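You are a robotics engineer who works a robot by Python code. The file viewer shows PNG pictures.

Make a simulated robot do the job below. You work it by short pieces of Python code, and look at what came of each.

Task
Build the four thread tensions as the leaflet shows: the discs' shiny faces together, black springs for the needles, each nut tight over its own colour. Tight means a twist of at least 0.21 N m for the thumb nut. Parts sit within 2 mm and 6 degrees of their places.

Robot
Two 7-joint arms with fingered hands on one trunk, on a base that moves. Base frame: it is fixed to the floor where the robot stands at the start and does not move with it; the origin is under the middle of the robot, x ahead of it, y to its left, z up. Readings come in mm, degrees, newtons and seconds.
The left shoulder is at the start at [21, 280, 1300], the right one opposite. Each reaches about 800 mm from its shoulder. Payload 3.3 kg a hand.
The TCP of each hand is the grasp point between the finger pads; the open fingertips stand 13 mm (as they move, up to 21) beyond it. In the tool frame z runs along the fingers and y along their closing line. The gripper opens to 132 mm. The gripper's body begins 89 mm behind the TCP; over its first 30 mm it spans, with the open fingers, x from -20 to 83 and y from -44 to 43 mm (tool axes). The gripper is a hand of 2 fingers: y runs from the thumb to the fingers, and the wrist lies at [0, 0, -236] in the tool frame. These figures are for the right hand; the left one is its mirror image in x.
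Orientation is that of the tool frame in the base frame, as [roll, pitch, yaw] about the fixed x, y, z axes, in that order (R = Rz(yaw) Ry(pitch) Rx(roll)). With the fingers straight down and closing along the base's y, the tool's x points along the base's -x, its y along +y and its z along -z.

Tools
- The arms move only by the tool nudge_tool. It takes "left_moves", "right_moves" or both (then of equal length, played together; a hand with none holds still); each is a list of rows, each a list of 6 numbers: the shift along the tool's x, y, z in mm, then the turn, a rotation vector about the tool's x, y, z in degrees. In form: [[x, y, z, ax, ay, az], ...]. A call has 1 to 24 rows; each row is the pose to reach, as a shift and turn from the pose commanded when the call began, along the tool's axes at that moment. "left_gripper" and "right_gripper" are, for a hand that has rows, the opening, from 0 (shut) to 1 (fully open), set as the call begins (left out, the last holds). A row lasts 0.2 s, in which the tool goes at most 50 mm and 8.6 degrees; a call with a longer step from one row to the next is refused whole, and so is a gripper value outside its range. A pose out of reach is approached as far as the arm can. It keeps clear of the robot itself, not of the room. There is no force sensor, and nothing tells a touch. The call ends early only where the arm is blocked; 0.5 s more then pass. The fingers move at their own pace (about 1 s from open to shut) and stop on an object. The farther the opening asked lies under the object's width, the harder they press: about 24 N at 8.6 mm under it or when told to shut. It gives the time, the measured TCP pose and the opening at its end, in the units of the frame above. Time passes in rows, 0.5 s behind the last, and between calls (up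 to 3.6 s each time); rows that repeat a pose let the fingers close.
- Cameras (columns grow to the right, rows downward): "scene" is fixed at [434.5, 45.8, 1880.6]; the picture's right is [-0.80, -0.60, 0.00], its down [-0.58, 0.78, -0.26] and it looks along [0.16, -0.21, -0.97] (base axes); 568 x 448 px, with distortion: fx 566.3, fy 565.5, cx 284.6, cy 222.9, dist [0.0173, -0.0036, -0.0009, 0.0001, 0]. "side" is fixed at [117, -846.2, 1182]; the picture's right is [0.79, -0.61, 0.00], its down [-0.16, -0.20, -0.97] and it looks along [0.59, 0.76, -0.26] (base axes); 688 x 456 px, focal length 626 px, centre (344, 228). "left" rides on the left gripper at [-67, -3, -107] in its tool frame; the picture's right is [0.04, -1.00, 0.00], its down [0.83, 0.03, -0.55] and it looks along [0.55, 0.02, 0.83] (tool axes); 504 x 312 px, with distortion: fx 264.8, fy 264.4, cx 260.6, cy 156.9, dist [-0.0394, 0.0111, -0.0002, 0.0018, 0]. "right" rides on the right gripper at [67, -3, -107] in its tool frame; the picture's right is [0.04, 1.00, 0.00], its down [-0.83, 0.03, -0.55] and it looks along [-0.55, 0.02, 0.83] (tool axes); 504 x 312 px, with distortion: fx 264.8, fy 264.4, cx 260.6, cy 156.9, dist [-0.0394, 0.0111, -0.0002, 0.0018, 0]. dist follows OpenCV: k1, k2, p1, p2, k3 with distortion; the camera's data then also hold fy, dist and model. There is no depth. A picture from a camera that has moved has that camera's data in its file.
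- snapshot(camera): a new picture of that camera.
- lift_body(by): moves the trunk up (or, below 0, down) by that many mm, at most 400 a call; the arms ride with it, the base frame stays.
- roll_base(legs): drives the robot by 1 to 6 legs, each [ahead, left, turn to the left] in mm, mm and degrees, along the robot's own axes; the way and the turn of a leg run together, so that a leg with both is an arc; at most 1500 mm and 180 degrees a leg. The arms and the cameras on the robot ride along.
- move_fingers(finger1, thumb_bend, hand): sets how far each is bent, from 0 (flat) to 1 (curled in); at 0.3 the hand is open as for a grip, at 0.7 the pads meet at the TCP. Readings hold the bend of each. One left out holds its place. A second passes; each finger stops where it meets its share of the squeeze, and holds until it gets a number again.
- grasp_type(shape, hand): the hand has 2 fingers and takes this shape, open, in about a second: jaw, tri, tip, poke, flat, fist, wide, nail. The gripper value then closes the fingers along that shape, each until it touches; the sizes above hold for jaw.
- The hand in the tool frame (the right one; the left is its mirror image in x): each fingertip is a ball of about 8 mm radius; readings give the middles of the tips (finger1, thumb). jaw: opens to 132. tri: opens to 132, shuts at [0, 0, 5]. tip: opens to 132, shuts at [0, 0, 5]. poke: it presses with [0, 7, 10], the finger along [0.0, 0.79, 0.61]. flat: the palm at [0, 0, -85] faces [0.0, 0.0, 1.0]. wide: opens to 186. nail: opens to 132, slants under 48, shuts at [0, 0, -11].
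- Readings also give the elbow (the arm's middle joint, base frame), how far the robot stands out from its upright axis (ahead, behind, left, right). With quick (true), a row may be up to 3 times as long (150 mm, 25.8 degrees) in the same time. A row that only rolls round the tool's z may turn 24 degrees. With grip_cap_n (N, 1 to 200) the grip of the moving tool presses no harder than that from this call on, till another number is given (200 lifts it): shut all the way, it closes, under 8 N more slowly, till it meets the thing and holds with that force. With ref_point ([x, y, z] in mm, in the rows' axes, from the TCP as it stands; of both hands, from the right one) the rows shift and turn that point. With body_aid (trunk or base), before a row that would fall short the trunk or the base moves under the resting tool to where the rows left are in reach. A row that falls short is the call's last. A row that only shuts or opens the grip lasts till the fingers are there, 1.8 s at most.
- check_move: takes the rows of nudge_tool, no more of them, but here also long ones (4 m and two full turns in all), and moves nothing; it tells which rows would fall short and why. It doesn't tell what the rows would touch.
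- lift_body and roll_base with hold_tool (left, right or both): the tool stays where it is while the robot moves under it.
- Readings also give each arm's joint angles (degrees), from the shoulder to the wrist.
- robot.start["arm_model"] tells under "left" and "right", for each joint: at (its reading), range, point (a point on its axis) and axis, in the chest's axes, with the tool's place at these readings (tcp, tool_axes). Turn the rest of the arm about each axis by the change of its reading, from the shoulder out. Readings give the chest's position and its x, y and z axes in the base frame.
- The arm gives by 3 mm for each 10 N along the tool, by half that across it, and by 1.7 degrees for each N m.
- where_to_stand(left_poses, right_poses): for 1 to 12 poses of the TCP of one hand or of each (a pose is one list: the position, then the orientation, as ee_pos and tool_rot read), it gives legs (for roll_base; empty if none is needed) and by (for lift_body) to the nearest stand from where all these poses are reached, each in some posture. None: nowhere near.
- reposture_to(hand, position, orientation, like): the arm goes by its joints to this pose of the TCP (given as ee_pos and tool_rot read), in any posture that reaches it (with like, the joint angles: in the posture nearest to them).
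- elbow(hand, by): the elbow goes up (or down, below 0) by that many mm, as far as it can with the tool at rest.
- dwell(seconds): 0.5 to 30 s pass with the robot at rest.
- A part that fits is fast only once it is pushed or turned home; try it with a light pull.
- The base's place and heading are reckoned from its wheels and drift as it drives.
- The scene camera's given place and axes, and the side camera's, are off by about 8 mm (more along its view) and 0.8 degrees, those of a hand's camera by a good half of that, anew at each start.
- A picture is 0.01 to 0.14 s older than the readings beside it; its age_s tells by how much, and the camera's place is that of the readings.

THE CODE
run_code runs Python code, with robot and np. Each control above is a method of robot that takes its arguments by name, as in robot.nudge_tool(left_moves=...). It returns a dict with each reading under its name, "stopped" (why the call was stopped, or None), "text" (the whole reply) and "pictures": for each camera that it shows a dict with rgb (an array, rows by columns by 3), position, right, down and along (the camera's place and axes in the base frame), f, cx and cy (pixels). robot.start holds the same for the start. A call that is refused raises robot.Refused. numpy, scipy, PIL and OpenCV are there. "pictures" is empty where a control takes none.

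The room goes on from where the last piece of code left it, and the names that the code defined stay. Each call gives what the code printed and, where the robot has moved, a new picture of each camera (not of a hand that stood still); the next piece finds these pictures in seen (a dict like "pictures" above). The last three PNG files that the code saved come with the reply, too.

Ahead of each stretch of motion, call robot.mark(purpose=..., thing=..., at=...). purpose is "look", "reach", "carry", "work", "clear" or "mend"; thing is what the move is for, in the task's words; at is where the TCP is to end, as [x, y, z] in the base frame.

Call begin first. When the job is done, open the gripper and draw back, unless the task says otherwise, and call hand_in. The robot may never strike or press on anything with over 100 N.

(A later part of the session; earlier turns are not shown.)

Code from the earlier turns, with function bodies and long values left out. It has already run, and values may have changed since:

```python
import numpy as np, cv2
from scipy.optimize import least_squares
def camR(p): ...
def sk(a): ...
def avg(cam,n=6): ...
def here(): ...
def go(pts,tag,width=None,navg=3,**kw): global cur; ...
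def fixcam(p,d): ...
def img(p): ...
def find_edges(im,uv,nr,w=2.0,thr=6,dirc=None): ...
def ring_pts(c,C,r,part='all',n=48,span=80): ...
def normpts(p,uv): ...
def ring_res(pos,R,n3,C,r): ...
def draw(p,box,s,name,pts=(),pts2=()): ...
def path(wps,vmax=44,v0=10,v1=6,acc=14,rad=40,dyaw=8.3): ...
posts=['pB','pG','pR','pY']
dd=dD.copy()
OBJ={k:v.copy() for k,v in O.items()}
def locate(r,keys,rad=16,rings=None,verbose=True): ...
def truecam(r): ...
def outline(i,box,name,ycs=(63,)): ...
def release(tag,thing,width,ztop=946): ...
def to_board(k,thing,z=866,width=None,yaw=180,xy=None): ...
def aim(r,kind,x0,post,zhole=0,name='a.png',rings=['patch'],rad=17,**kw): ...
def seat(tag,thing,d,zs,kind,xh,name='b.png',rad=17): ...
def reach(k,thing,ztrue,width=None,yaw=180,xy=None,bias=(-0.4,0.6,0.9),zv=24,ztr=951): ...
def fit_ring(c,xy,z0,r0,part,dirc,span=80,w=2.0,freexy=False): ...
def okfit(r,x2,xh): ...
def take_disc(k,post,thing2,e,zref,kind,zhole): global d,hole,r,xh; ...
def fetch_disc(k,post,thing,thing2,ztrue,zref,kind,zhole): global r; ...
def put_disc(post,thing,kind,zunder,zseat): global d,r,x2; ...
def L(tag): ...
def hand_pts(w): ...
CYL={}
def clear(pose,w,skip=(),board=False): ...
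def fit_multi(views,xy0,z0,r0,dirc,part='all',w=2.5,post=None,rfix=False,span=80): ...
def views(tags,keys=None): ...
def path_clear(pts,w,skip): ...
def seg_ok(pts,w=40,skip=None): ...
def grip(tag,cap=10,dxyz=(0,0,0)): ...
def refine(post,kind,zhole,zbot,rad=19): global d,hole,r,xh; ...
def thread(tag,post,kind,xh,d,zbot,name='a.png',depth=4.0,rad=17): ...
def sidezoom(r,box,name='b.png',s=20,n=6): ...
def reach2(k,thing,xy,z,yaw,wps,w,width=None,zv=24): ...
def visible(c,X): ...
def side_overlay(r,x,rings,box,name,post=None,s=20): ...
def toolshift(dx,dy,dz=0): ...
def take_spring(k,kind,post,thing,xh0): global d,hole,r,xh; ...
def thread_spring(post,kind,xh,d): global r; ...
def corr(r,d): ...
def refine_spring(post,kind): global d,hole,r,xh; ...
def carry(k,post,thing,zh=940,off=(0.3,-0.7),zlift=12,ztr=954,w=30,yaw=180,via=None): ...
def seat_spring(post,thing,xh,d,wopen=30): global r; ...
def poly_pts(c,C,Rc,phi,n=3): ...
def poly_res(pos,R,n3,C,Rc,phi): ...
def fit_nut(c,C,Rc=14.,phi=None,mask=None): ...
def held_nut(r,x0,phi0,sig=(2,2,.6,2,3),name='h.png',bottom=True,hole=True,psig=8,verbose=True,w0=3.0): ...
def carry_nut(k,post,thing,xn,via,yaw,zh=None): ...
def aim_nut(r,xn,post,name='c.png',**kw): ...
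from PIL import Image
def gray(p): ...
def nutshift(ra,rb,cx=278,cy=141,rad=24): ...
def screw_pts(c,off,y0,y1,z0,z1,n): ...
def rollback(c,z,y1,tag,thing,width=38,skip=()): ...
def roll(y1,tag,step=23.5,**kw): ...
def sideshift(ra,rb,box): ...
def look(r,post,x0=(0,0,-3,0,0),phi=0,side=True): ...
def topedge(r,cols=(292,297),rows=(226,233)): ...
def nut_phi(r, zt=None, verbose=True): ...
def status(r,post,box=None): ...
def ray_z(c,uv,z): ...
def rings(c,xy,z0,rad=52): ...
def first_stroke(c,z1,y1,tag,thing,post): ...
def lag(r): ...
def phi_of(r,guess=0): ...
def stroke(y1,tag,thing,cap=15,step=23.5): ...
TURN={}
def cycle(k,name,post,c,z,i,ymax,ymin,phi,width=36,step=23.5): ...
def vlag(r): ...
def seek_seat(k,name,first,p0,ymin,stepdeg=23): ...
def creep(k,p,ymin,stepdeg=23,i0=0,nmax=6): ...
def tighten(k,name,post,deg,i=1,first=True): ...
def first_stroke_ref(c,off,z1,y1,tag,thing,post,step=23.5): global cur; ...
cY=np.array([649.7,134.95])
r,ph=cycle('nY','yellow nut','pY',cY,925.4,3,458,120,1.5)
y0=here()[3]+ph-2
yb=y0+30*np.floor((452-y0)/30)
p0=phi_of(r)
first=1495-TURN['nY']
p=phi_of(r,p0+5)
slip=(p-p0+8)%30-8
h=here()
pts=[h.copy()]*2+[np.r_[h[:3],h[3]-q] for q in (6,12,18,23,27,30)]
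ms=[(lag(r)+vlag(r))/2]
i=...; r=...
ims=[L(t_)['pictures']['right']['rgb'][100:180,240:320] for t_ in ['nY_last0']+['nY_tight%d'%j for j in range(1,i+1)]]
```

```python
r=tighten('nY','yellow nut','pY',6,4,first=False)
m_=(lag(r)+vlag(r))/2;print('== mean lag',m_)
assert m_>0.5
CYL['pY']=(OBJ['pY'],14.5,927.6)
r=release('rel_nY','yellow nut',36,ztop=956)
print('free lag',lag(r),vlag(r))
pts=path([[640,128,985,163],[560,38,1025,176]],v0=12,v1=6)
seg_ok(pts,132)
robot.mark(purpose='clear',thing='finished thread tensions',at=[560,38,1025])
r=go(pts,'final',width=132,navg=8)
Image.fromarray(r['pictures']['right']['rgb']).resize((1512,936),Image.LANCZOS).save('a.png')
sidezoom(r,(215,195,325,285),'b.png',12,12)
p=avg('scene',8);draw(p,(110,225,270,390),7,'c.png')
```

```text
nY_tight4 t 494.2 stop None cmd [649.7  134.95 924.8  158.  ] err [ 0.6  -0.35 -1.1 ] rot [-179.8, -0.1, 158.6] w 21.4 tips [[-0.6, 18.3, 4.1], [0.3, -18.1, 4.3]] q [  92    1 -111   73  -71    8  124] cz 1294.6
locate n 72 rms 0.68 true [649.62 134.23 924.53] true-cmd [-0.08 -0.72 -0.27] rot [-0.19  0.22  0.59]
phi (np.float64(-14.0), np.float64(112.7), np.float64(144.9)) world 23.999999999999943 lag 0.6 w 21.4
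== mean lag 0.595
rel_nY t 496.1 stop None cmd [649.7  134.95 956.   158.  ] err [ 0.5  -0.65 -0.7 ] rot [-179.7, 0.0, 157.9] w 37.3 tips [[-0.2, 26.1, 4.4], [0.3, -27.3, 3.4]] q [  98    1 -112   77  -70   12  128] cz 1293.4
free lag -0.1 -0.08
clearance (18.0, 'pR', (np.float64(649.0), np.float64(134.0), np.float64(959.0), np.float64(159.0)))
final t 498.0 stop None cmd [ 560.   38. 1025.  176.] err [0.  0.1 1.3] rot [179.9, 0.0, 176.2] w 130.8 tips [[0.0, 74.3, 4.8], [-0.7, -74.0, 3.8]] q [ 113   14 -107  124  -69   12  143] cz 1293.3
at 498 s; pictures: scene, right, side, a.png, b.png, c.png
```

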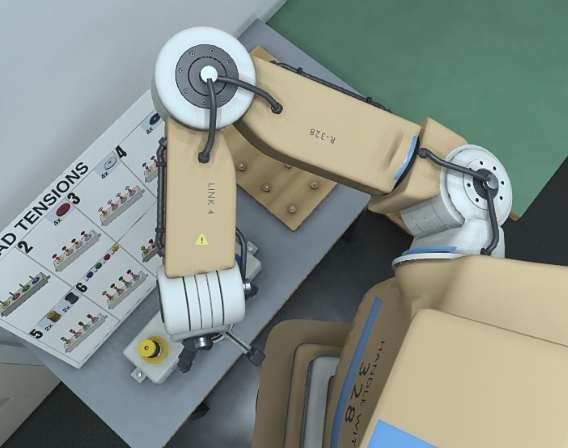

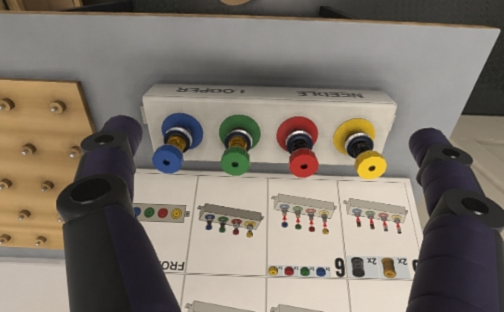

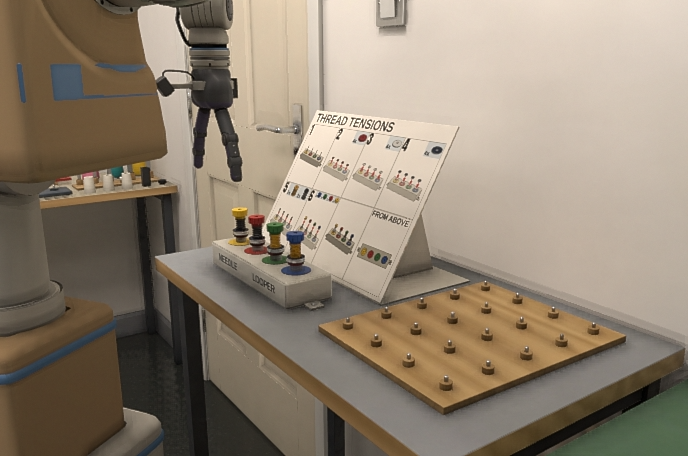

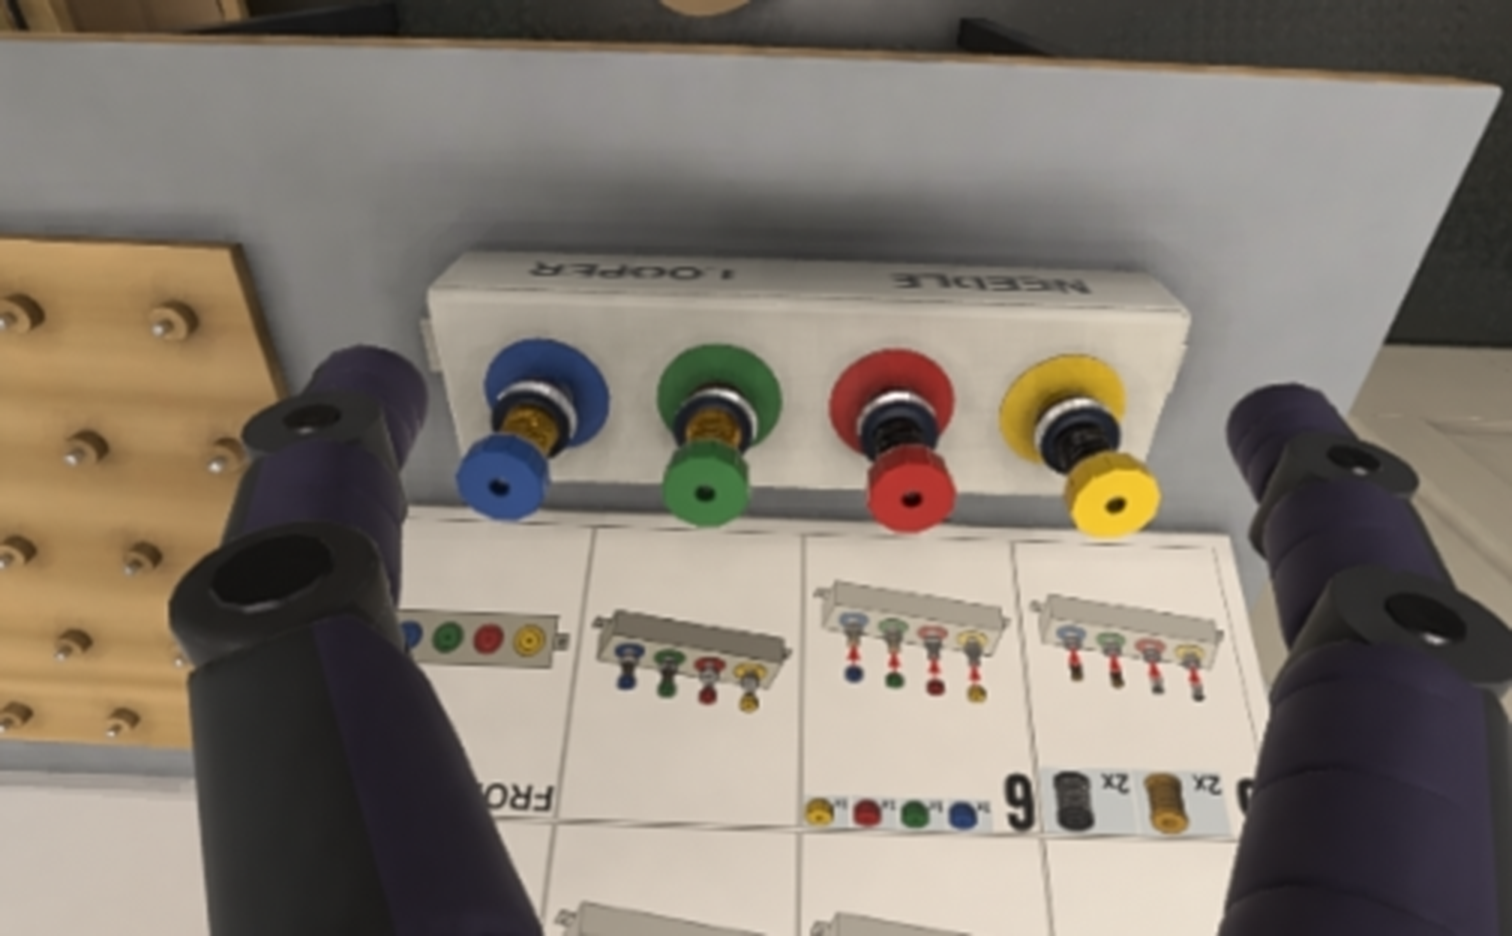

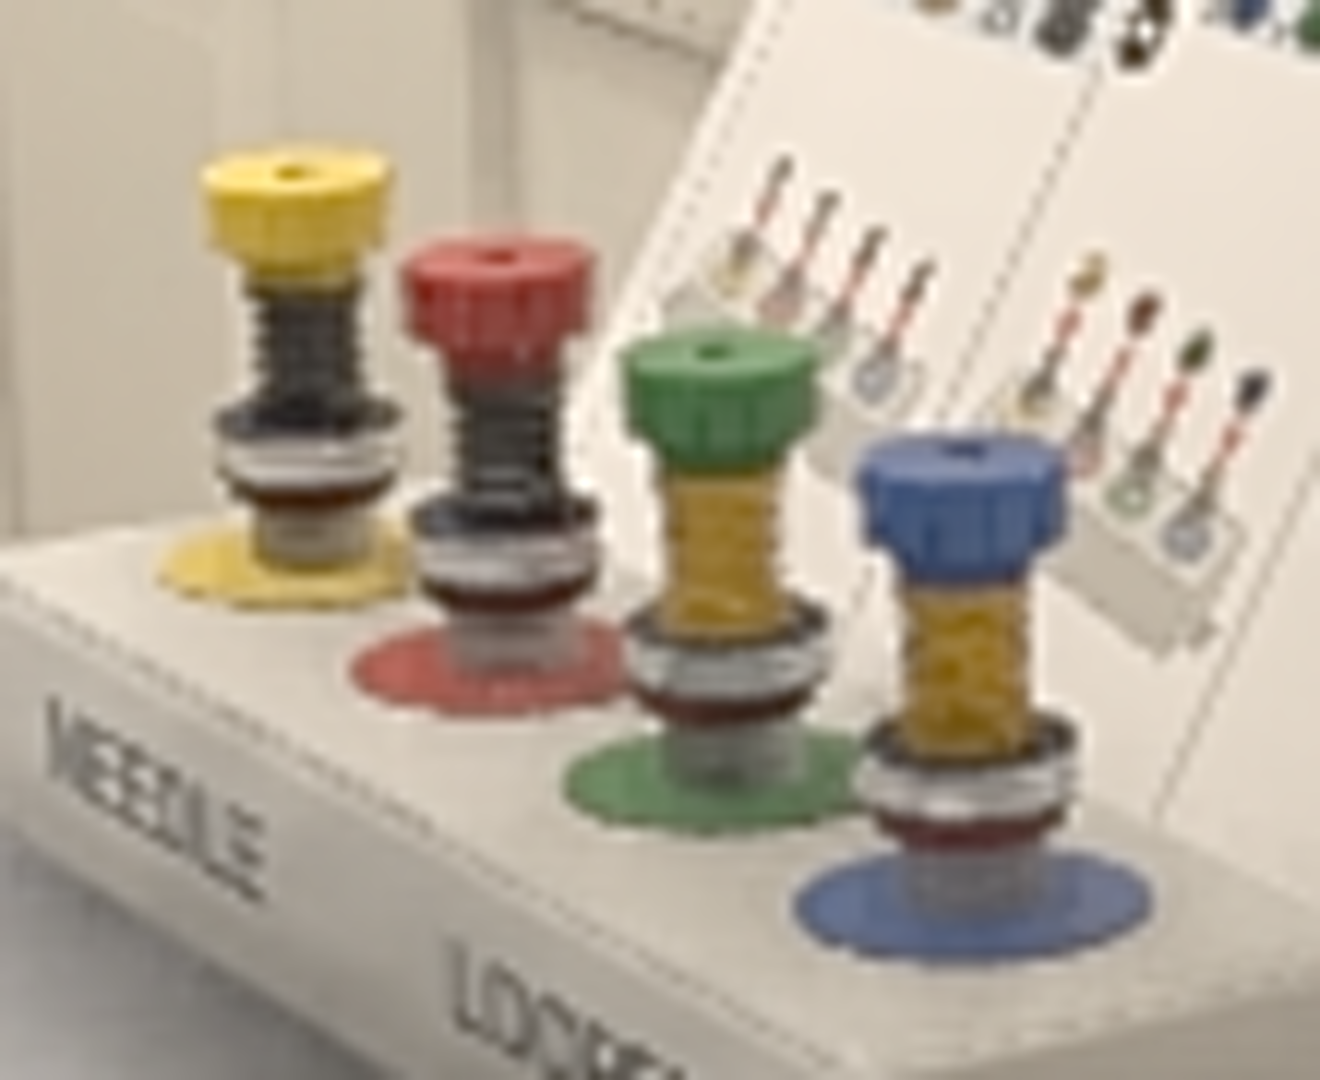

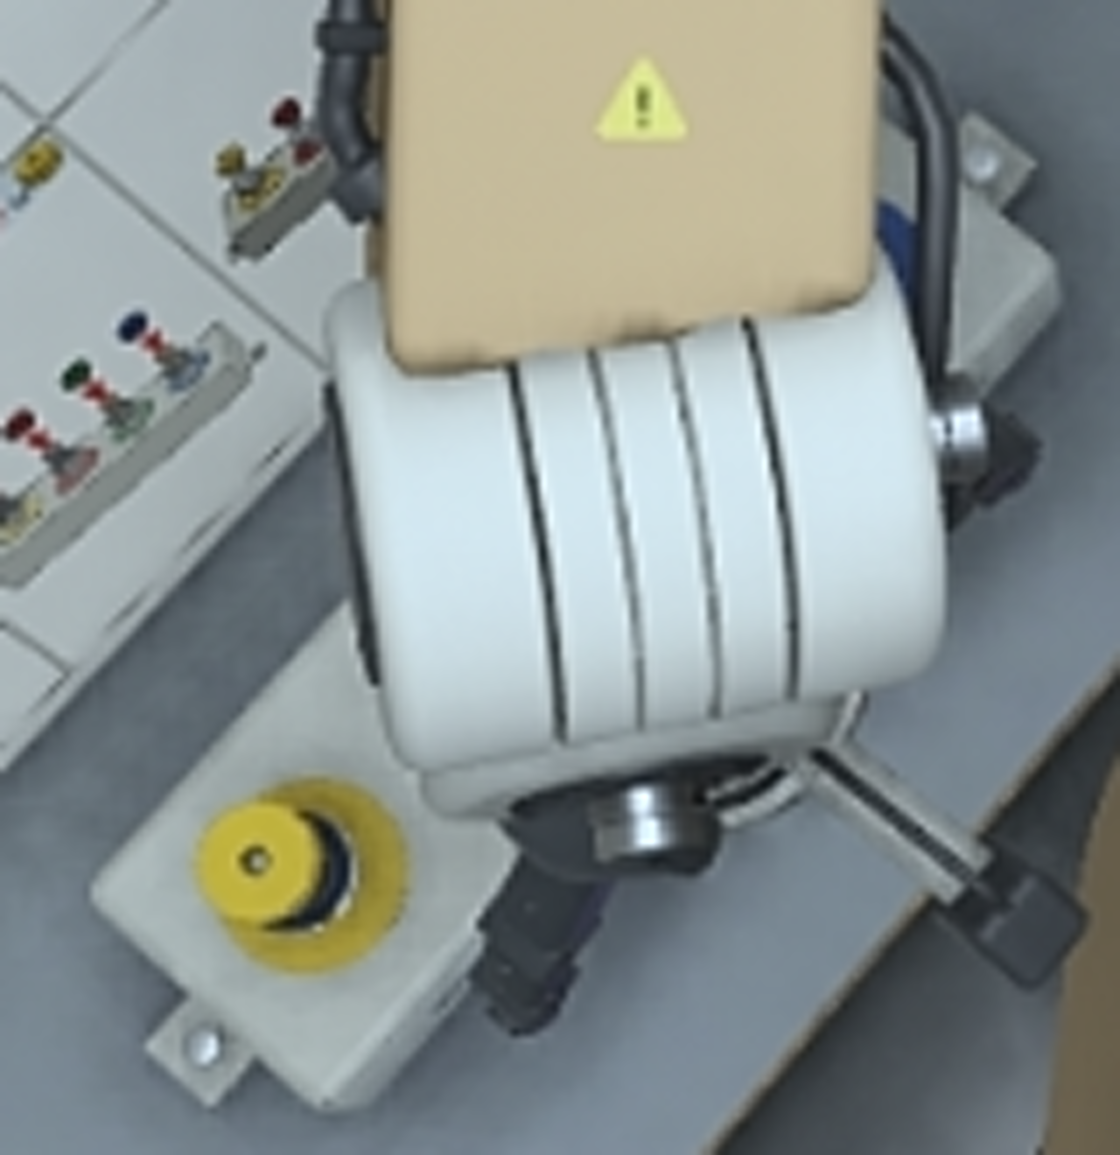

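```python
r=L('final');r['pictures']['right']=avg('right',12)
tp,tR=locate(r,posts,rings=['patch'],rad=14);c=truecam(r);im=img(r['pictures']['right']);R=camR(c)
o=[];pts_=[]
for k in ('pB','pG','pR','pY'):
    x=np.array([0,0,927.3])
    for w in (2,1.2):
        ctr=np.r_[OBJ[k]+x[:2],x[2]]
        uv,nr,sc=ring_pts(c,ctr,13.8,'all',n=72);sel=uv[:,1]>uv[:,1].mean()-2
        e,ok=find_edges(im,uv[sel],nr[sel],w,3,None);n3=normpts(r['pictures']['right'],e[ok])
        s=least_squares(lambda q:np.r_[ring_res(c['position'],R,n3,np.r_[OBJ[k]+q[:2],q[2]],13.8)*sc[sel][ok]/0.4,q[:2]/0.3],x,loss='soft_l1');x=s.x
    print(k,'nut top offset/height',x);pts_.append(e[ok]);o.append(uv[::3])
draw(r['pictures']['right'],(140,100,400,190),6,'a.png',o,pts_)
cs=fixcam(avg('side',10),dd);im2=dict(cs);im2['rgb']=np.clip(255*(cs['f32']/245)**0.65,0,255).astype(np.uint8)
draw(im2,(215,195,325,285),12,'b.png',[ring_pts(cs,np.r_[OBJ[k],927.3],13.9,n=24)[0] for k in posts])
```

```text
locate n 83 rms 0.83 true [ 560.29   38.48 1026.44] true-cmd [0.29 0.48 1.44] rot [ 0.11 -0.1   0.06]
pB nut top offset/height [ -0.05  -0.   926.55]
pG nut top offset/height [ -0.    -0.04 926.76]
pR nut top offset/height [ -0.03   0.06 926.93]
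pY nut top offset/height [  0.04  -0.03 927.33]
at 498 s; pictures: a.png, b.png
```

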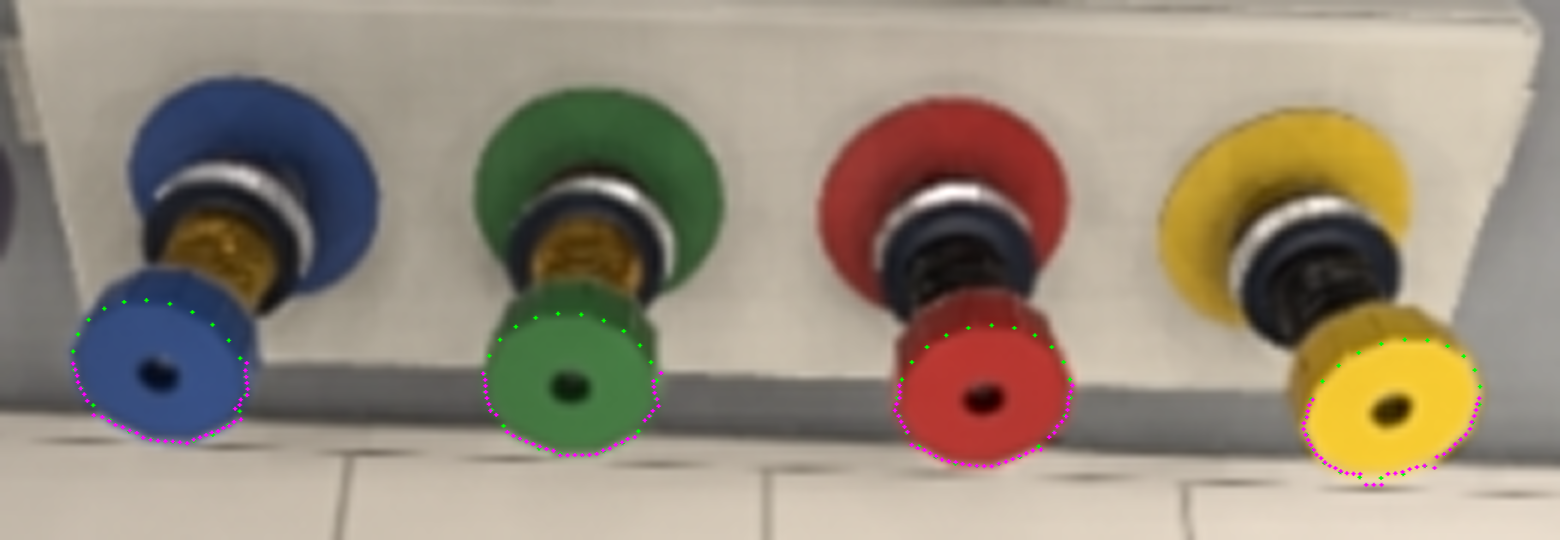

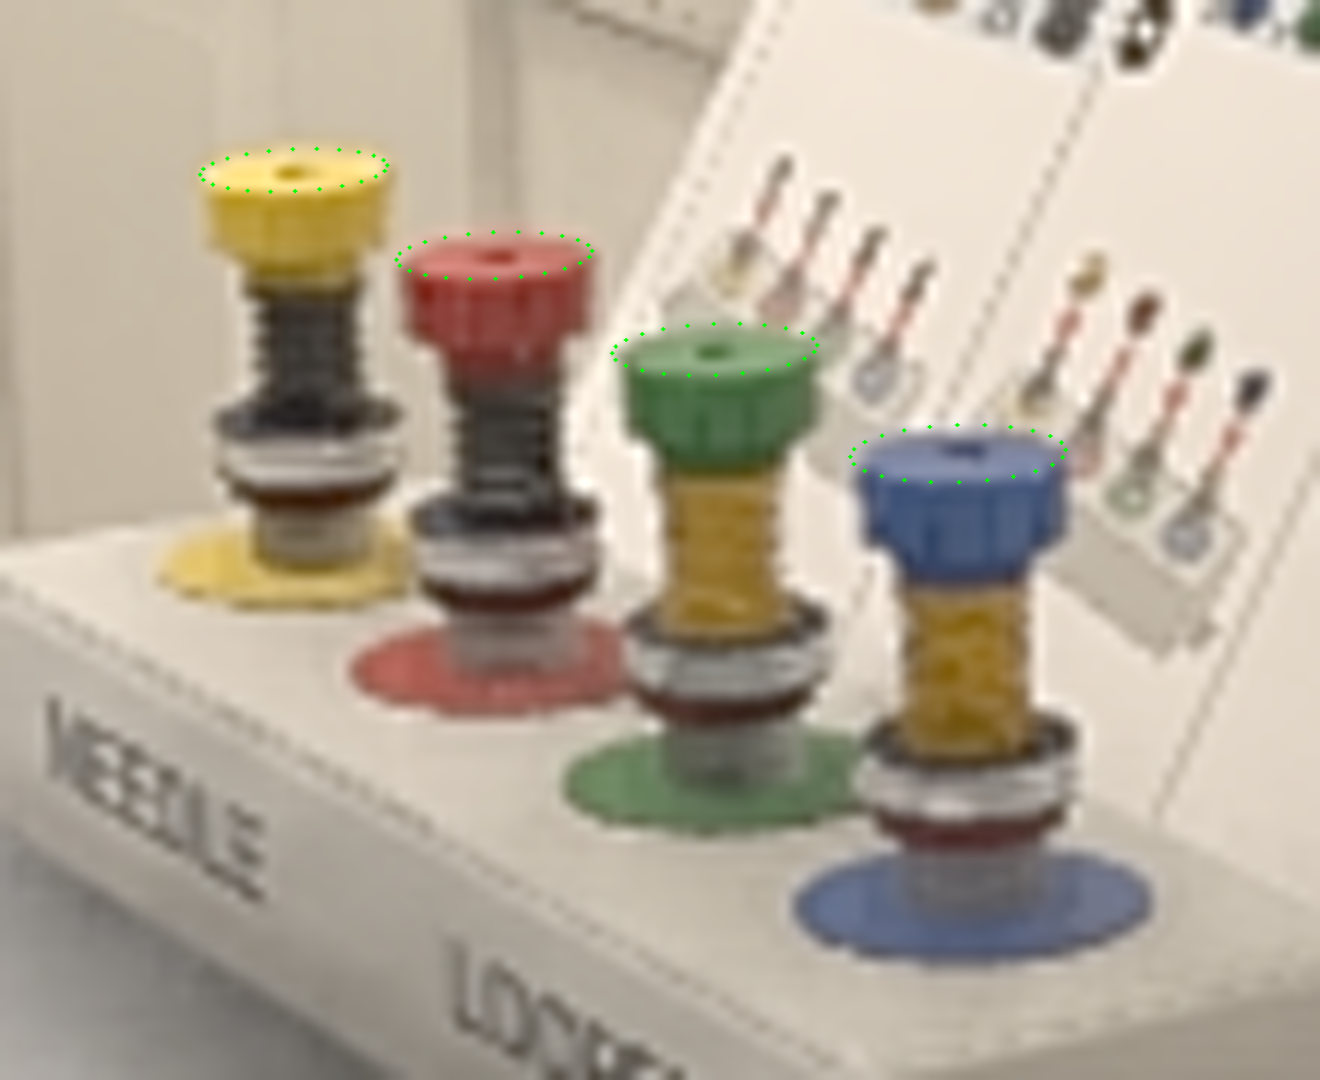

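Request:
hand_in()

```text
Handed in.
```

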